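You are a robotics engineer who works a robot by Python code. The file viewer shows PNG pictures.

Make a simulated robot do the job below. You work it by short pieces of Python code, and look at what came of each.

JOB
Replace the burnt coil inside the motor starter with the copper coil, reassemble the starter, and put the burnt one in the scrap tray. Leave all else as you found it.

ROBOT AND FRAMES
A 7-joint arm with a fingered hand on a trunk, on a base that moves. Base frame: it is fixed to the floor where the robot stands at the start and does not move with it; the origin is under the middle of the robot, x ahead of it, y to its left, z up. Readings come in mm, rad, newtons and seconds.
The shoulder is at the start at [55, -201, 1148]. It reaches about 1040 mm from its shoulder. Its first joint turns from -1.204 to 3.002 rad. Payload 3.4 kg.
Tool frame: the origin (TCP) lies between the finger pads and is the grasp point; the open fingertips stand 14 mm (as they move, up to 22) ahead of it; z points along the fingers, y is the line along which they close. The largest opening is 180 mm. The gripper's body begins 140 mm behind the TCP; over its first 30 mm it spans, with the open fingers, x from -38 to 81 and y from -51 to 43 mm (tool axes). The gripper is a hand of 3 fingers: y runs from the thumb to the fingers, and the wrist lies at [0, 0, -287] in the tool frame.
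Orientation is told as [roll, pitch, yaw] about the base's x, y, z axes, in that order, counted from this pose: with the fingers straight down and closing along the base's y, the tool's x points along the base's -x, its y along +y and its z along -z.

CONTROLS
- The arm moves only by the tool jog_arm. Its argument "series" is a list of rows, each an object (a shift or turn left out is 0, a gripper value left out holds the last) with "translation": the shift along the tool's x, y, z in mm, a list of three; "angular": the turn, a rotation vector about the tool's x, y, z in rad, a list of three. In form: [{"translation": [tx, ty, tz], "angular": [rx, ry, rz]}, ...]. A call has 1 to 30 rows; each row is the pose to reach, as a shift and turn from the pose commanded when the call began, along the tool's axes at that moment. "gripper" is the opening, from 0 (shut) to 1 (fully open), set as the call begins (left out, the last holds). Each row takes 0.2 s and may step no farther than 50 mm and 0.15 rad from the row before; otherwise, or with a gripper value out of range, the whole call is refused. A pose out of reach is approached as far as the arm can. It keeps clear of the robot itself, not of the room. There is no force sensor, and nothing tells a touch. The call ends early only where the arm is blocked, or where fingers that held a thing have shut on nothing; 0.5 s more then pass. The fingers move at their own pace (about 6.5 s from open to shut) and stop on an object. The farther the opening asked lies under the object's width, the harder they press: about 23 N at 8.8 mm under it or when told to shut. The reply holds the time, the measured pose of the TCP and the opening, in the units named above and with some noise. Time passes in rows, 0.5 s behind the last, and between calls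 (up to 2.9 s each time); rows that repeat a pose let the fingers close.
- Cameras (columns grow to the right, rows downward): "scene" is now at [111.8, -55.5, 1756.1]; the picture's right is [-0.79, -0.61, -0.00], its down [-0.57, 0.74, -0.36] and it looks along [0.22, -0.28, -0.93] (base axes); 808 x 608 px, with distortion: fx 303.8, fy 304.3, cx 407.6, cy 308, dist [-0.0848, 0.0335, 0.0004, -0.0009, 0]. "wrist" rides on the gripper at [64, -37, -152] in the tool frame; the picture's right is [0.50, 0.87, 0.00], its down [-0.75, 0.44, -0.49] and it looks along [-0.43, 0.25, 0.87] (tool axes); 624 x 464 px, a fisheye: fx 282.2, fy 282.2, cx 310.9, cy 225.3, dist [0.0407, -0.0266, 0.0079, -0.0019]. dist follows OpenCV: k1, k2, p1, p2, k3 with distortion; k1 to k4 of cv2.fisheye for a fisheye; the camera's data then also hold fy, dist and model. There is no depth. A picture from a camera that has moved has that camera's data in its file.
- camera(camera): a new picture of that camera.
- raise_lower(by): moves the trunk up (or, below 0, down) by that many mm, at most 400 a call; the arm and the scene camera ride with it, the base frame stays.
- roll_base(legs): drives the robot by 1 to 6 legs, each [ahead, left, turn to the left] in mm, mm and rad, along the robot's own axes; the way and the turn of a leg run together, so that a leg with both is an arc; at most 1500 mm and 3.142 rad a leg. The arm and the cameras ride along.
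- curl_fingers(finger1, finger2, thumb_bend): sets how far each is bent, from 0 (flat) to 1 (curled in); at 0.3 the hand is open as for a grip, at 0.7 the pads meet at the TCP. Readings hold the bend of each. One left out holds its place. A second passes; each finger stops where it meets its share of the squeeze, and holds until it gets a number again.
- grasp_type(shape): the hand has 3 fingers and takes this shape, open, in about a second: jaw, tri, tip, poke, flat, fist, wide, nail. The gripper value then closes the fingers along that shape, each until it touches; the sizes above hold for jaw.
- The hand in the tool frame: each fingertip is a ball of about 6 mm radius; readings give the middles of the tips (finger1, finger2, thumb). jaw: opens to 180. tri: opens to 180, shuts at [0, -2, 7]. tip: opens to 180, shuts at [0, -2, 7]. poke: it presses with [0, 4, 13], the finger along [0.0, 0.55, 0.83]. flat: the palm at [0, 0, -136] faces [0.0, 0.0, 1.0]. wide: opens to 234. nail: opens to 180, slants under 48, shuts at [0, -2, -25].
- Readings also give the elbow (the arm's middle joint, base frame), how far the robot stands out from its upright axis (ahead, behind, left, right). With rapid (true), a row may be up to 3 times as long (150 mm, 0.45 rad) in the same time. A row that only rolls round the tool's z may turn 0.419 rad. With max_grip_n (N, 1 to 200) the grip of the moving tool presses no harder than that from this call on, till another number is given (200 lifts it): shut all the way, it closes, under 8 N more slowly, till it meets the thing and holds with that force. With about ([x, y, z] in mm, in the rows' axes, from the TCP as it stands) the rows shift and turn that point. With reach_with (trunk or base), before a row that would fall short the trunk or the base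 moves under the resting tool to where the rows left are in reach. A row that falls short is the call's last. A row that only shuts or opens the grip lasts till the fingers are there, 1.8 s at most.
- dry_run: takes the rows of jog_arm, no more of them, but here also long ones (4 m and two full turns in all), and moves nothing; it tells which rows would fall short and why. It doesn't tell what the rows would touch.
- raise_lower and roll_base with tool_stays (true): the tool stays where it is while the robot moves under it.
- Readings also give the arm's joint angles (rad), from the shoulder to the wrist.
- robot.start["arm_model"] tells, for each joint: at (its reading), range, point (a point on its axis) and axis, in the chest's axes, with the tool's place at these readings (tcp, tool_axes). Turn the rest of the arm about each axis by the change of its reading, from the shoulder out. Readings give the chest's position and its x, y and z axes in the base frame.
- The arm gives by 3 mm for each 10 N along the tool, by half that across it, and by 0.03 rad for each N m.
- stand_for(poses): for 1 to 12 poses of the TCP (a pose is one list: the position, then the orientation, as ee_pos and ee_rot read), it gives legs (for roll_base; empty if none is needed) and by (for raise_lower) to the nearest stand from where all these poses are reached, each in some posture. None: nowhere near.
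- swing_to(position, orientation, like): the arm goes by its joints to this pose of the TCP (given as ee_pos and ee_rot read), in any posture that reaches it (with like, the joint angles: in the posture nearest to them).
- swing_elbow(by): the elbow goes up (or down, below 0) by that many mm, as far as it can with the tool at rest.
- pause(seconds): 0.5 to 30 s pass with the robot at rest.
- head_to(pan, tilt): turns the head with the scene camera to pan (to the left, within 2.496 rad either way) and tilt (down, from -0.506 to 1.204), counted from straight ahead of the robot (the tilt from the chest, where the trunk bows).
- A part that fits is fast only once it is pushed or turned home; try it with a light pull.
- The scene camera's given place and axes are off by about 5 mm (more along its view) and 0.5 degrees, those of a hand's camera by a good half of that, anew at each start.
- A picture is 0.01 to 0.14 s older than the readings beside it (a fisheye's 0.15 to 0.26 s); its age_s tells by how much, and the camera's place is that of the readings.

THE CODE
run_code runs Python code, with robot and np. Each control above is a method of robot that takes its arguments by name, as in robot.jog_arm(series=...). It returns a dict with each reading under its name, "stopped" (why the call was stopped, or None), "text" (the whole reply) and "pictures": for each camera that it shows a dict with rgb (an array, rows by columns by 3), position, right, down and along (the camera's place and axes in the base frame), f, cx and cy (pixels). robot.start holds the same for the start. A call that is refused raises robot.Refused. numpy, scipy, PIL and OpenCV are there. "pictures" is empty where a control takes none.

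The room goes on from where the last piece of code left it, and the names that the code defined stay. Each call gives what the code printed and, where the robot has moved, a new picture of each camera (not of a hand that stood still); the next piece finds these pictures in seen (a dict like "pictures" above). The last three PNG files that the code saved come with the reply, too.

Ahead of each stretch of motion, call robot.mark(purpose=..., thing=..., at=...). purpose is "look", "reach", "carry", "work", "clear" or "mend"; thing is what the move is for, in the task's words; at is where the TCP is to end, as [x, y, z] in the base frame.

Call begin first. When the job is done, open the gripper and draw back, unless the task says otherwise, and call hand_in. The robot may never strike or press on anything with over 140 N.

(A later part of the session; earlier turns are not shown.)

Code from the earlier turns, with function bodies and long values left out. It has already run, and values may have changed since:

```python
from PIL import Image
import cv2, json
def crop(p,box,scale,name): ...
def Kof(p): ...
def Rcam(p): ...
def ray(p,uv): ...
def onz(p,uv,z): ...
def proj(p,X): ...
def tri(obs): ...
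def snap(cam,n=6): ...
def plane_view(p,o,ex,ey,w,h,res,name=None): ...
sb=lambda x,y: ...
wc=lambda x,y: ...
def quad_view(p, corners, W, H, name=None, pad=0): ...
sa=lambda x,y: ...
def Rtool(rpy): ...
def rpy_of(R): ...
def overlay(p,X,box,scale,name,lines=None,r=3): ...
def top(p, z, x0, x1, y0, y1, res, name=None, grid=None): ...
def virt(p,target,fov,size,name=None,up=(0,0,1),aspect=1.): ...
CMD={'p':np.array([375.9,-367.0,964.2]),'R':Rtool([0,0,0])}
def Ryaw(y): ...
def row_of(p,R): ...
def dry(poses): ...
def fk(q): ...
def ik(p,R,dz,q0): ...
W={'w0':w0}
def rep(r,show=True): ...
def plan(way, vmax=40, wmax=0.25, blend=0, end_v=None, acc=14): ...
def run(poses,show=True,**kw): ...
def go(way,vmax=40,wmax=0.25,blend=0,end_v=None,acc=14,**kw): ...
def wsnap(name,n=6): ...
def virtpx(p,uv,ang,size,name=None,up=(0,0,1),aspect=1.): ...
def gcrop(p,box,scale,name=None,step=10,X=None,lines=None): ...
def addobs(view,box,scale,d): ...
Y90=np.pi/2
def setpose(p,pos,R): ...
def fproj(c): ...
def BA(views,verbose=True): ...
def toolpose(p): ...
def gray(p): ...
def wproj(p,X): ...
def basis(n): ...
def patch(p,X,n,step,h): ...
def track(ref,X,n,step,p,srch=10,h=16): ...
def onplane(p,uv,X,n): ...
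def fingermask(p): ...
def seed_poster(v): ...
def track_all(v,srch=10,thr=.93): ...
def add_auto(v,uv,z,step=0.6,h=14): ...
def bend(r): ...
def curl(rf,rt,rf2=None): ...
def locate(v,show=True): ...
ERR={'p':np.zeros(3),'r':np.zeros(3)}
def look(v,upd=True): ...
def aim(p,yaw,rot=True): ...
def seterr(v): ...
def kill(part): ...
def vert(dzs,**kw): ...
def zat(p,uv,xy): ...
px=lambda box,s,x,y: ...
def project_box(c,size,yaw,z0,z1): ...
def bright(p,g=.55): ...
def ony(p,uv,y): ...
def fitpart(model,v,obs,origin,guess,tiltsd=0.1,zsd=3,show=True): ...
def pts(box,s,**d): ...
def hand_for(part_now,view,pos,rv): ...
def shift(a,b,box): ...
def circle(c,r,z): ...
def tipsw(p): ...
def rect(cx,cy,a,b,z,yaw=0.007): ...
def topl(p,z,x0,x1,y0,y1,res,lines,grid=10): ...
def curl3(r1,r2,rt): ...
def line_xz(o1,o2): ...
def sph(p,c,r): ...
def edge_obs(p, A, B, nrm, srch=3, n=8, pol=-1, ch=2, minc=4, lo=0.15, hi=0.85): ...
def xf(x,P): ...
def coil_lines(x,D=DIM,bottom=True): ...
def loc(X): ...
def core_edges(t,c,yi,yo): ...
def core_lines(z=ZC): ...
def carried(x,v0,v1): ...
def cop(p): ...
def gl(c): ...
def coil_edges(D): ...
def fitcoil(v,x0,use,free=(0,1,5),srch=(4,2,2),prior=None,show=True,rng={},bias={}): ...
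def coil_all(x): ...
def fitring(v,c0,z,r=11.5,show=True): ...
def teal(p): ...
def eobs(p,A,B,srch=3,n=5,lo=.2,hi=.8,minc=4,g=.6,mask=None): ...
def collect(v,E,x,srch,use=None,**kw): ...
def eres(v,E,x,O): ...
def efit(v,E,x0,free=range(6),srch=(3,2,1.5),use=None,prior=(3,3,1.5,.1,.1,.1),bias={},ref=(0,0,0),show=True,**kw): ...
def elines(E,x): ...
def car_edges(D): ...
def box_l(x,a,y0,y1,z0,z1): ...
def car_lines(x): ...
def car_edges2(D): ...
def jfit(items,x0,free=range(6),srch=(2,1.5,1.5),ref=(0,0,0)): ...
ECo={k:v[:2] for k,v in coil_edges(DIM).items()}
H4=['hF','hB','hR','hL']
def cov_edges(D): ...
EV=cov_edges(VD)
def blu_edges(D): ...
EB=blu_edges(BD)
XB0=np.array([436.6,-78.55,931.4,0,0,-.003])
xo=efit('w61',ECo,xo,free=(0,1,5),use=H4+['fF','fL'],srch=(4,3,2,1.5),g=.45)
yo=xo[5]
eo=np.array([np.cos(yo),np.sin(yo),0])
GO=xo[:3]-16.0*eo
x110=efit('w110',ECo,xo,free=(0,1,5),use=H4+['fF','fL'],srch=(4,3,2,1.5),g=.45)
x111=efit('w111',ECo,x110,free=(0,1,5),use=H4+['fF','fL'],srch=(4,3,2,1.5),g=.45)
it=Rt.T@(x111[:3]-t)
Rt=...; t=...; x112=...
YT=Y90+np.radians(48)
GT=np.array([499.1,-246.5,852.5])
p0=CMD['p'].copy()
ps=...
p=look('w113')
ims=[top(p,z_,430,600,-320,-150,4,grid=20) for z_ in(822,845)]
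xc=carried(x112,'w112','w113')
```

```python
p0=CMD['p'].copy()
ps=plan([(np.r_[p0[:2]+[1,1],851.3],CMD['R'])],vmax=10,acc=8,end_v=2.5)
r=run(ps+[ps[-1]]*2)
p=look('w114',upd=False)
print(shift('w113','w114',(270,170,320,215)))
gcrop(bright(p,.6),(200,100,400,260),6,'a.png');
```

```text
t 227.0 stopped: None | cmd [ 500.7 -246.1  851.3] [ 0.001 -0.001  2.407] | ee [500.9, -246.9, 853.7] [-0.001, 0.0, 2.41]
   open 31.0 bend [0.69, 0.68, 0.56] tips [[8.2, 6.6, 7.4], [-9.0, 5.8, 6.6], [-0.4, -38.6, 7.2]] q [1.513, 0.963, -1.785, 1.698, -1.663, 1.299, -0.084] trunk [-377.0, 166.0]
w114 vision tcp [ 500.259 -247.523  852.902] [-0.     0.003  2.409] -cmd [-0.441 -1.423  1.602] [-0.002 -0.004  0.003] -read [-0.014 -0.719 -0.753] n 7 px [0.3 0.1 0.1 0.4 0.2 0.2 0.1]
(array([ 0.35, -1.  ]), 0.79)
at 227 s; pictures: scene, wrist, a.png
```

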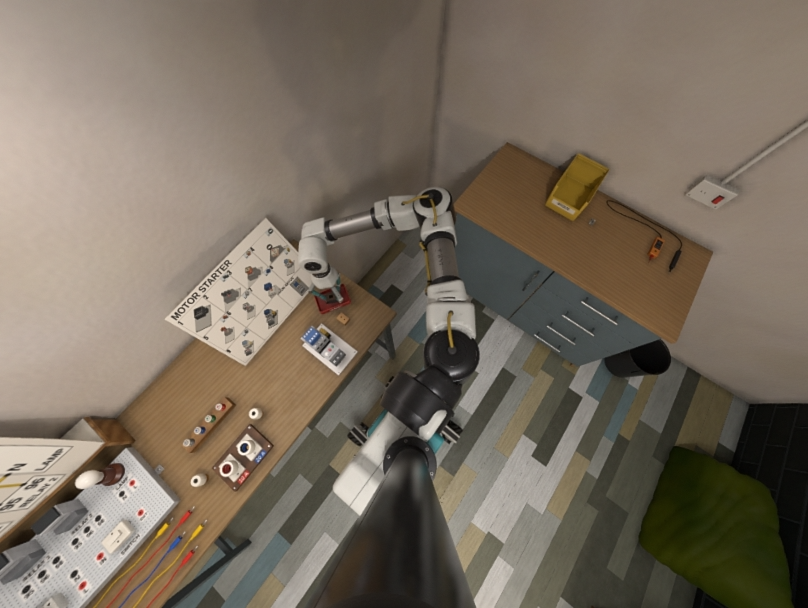

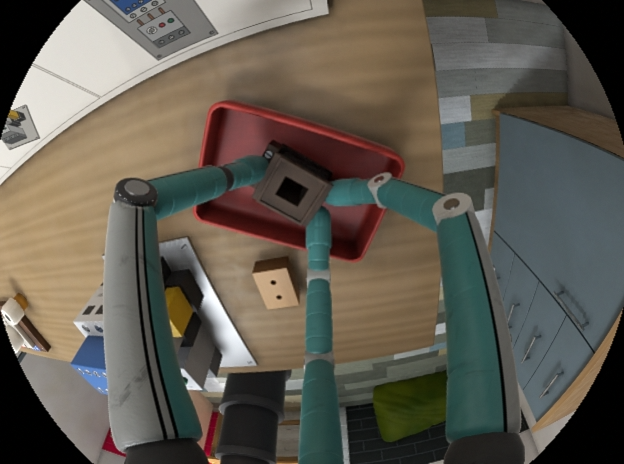

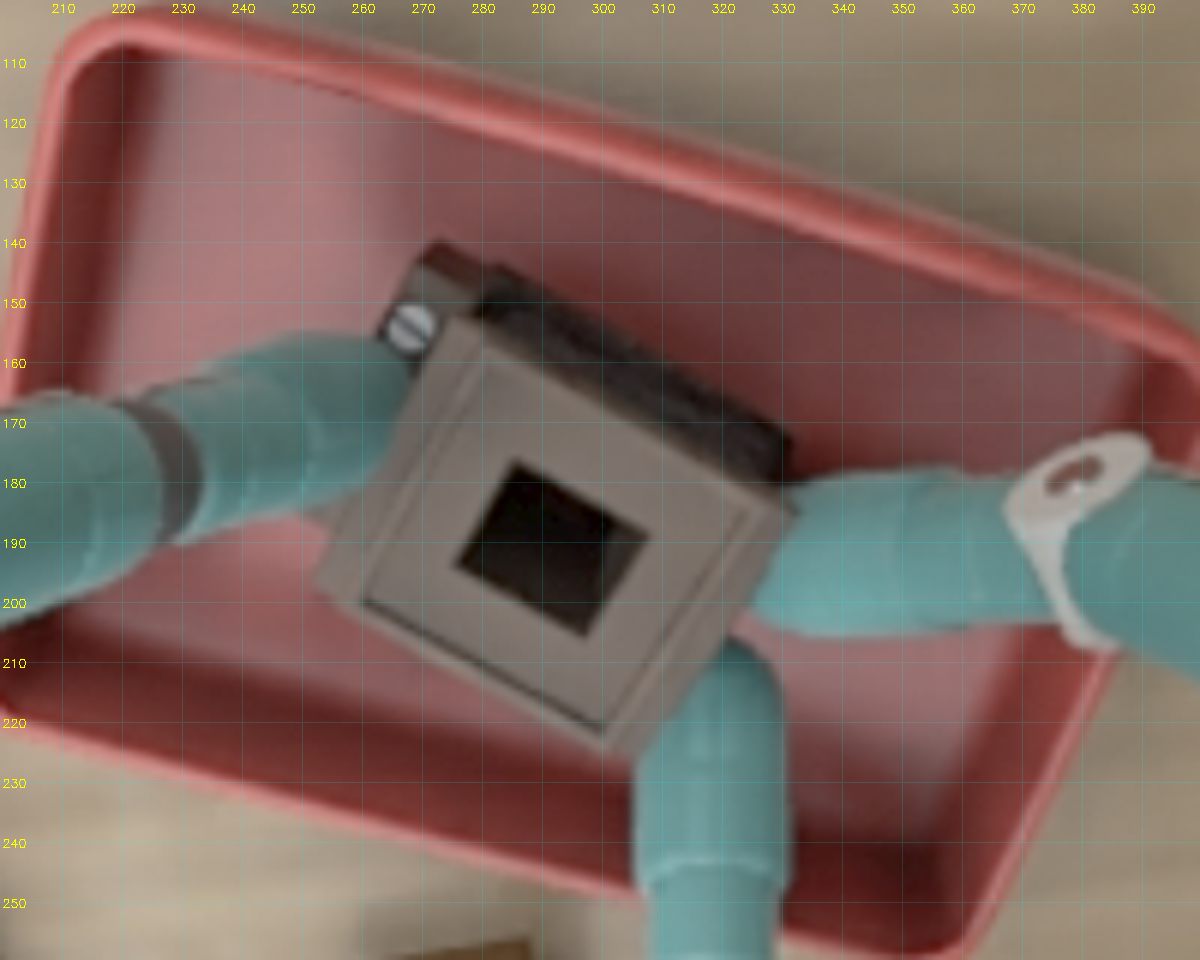

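```python
robot.mark(purpose='clear',thing='burnt coil',at=[440,-235,1040])
r=curl(19,46)
r=vert([6,20,42])
ps=plan([aim([490,-244,960],YT-0.25),aim([440,-235,1040],Y90+0.15)],vmax=36,wmax=0.135,blend=30,acc=22,end_v=10)
r=run(ps,gripper=1.0)
p=look('w115')
Image.fromarray(cv2.resize(p['rgb'],None,fx=2,fy=2,interpolation=cv2.INTER_CUBIC)).save('a.png')
for v in('w0','w1','w2','w3'): print(v,W[v]['position'])
print(p['position'])
```

```text
t 228.2 stopped: None | cmd [ 500.7 -246.1  851.3] [ 0.001 -0.001  2.407] | ee [501.2, -247.2, 853.4] [-0.001, 0.0, 2.41]
   open 45.1 bend [0.64, 0.64, 0.52] tips [[16.9, 10.0, 7.8], [-16.6, 10.1, 6.8], [0.4, -46.9, 6.6]] q [1.513, 0.962, -1.785, 1.696, -1.663, 1.299, -0.086] trunk [-377.0, 166.0]
t 229.4 stopped: None | cmd [ 500.7 -246.1  893.3] [ 0.001 -0.001  2.407] | ee [499.8, -246.9, 895.9] [-0.002, 0.0, 2.41]
   open 44.6 bend [0.64, 0.64, 0.52] tips [[16.9, 10.0, 7.8], [-16.6, 10.1, 6.8], [0.4, -46.9, 6.6]] q [1.567, 0.986, -1.751, 1.733, -1.627, 1.374, -0.082] trunk [-377.0, 166.0]
t 231.4 stopped: None | cmd [ 440.86  -233.927 1038.924] [ 0.005 -0.002  1.717] | ee [440.8, -234.3, 1039.8] [0.001, -0.004, 1.717]
   open 178.9 bend [0.3, 0.3, 0.3] tips [[83.5, 48.4, 6.1], [-83.6, 47.9, 6.6], [-1.0, -96.4, 7.6]] q [1.817, 1.068, -1.67, 1.946, -1.44, 1.62, 0.728] trunk [-377.0, 166.0]
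w115 vision tcp [ 439.448 -234.751 1039.955] [-0.001 -0.003  1.721] -cmd [-1.411 -0.824  1.031] [ 0.002 -0.006  0.005] -read [-0.518 -0.102 -0.034] n 24 px [0.1 0.1 0.1 0.  0.3 0.1 0.1 0.1 0.2 0.1 0.  0.3 0.3 0.2 2.  0.2 0.2 0.4 0.1 0.1 0.5 0.1 0.  0.3]
w0 [ 316.626 -404.559 1114.622]
w1 [ 315.626 -403.54  1234.685]
w2 [ 412.626 -232.347 1160.317]
w3 [ 450.481 -141.207 1128.589]
[ 484.913 -287.432 1189.723]
at 231 s; pictures: scene, wrist, a.png
```

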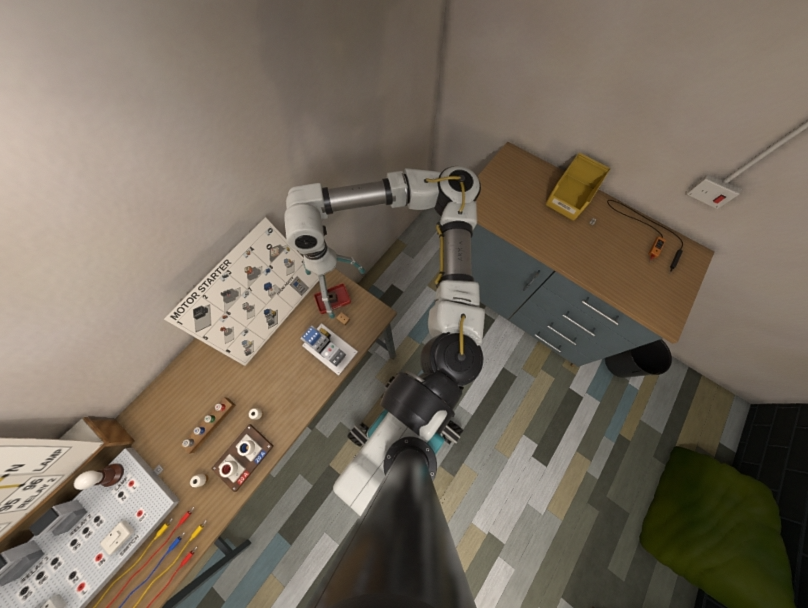

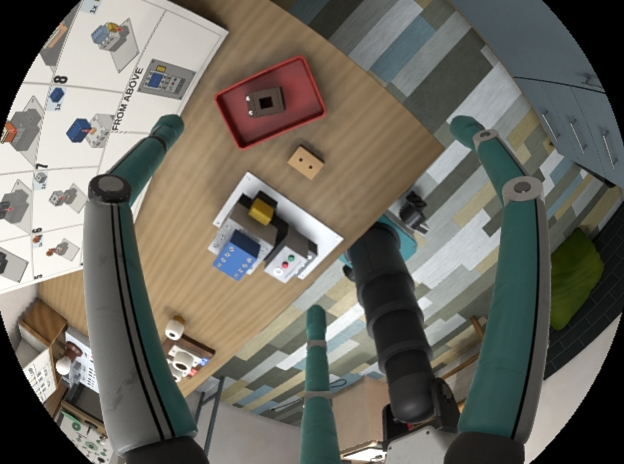

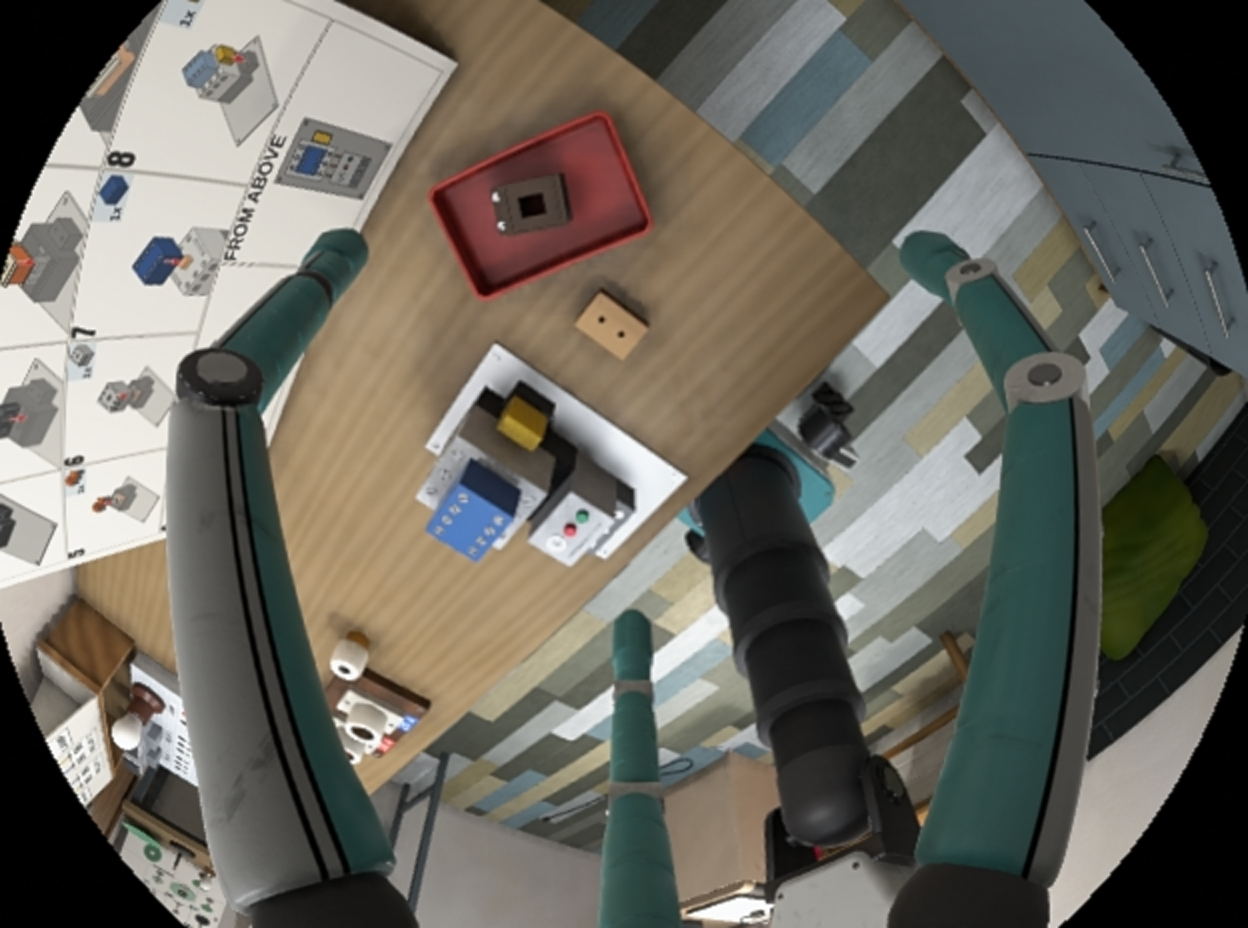

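```python
T4=['F','B','R','L']
print('blue then'); jfit([('w2',EB,T4),('w3',EB,T4),('w4',EB,T4),('w1',EB,T4)],XB0,free=(0,1,2,5))
print('blue now'); jfit([('w115',EB,T4),('w109',EB,T4),('w110',EB,['F','R'])],XB0,free=(0,1,2,5))
XV0=np.array([436.35,-78.3,900.3,0,0,.004])
print('cover then'); jfit([('w2',EV,['F','B','R']),('w4',EV,['F1','B1','R']),('w1',EV,['F','R'])],XV0,free=(0,1,2,5))
print('cover now'); jfit([('w115',EV,['F','B','R']),('w109',EV,['F1','B1','R'])],XV0,free=(0,1,2,5))
ims=[top(bright(W[v],.7),900,320,500,-170,-20,4,grid=20) for v in('w2','w115')]
Image.fromarray(np.hstack(ims)).save('a.png')
s1=snap('scene',6); s0=robot.start['pictures']['scene']
ims=[top(q,825,250,750,-350,650,1.3) for q in(s0,s1)]
Image.fromarray(np.vstack(ims)).save('b.png')
```

```text
blue then
['w2', 'w3', 'w4', 'w1'] [436.32 -78.32 930.63] [0.    0.    0.002] ref [436.32 -78.32 930.63] 74 0.1994748069817935
blue now
['w115', 'w109', 'w110'] [436.45 -78.13 930.23] [ 0.     0.    -0.006] ref [436.45 -78.13 930.23] 48 0.10891155362309324
cover then
['w2', 'w4', 'w1'] [436.26 -78.08 900.08] [0.    0.    0.006] ref [436.26 -78.08 900.08] 33 0.289001417164246
cover now
['w115', 'w109'] [436.45 -78.3  900.12] [0.    0.    0.006] ref [436.45 -78.3  900.12] 25 0.1834904299710181
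at 231 s; pictures: a.png, b.png
```

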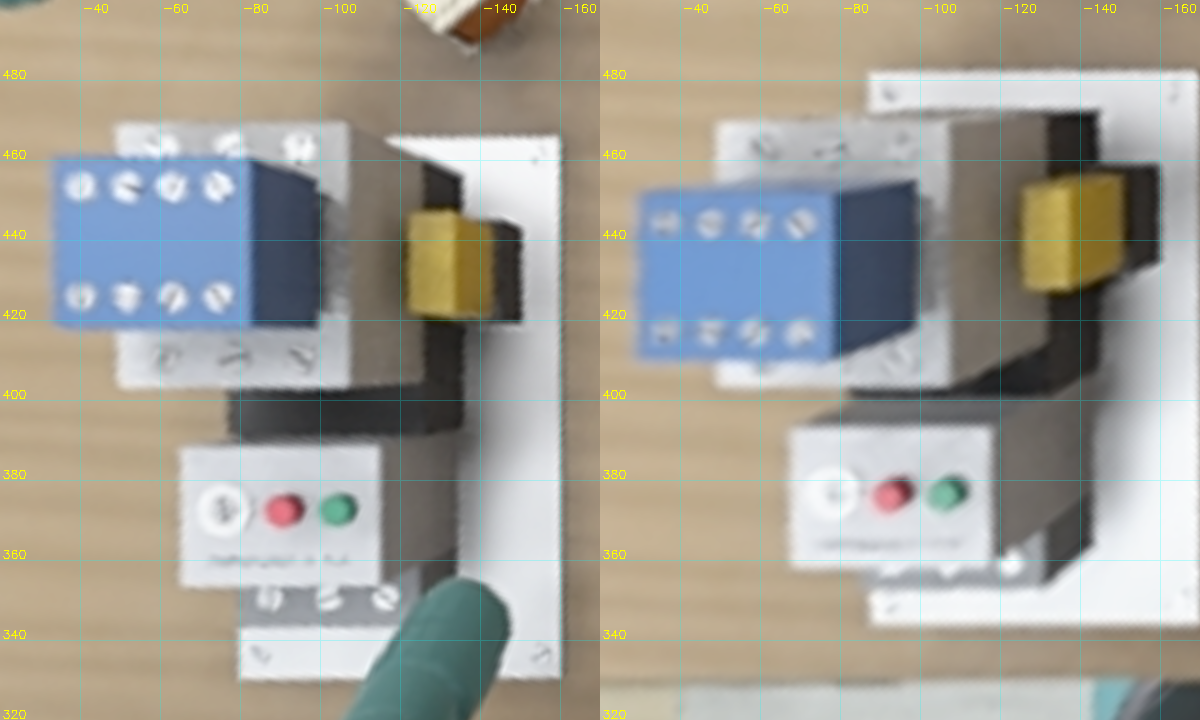

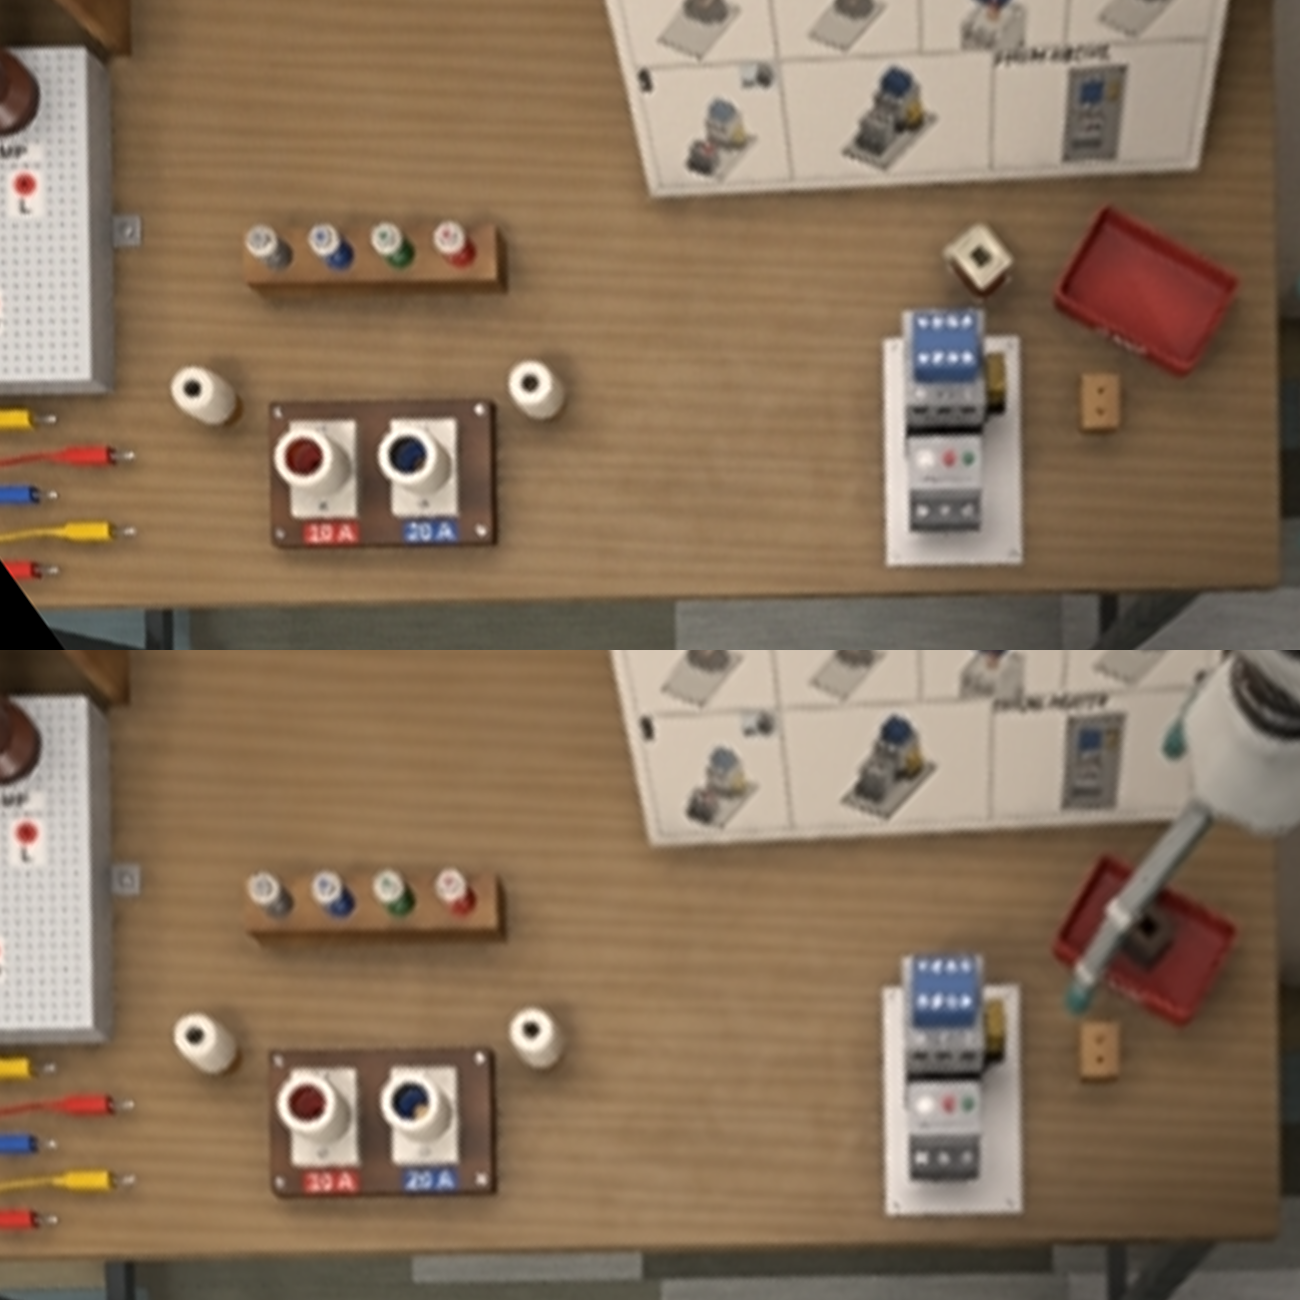

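Request:
hand_in()

```text
Handed in.
```

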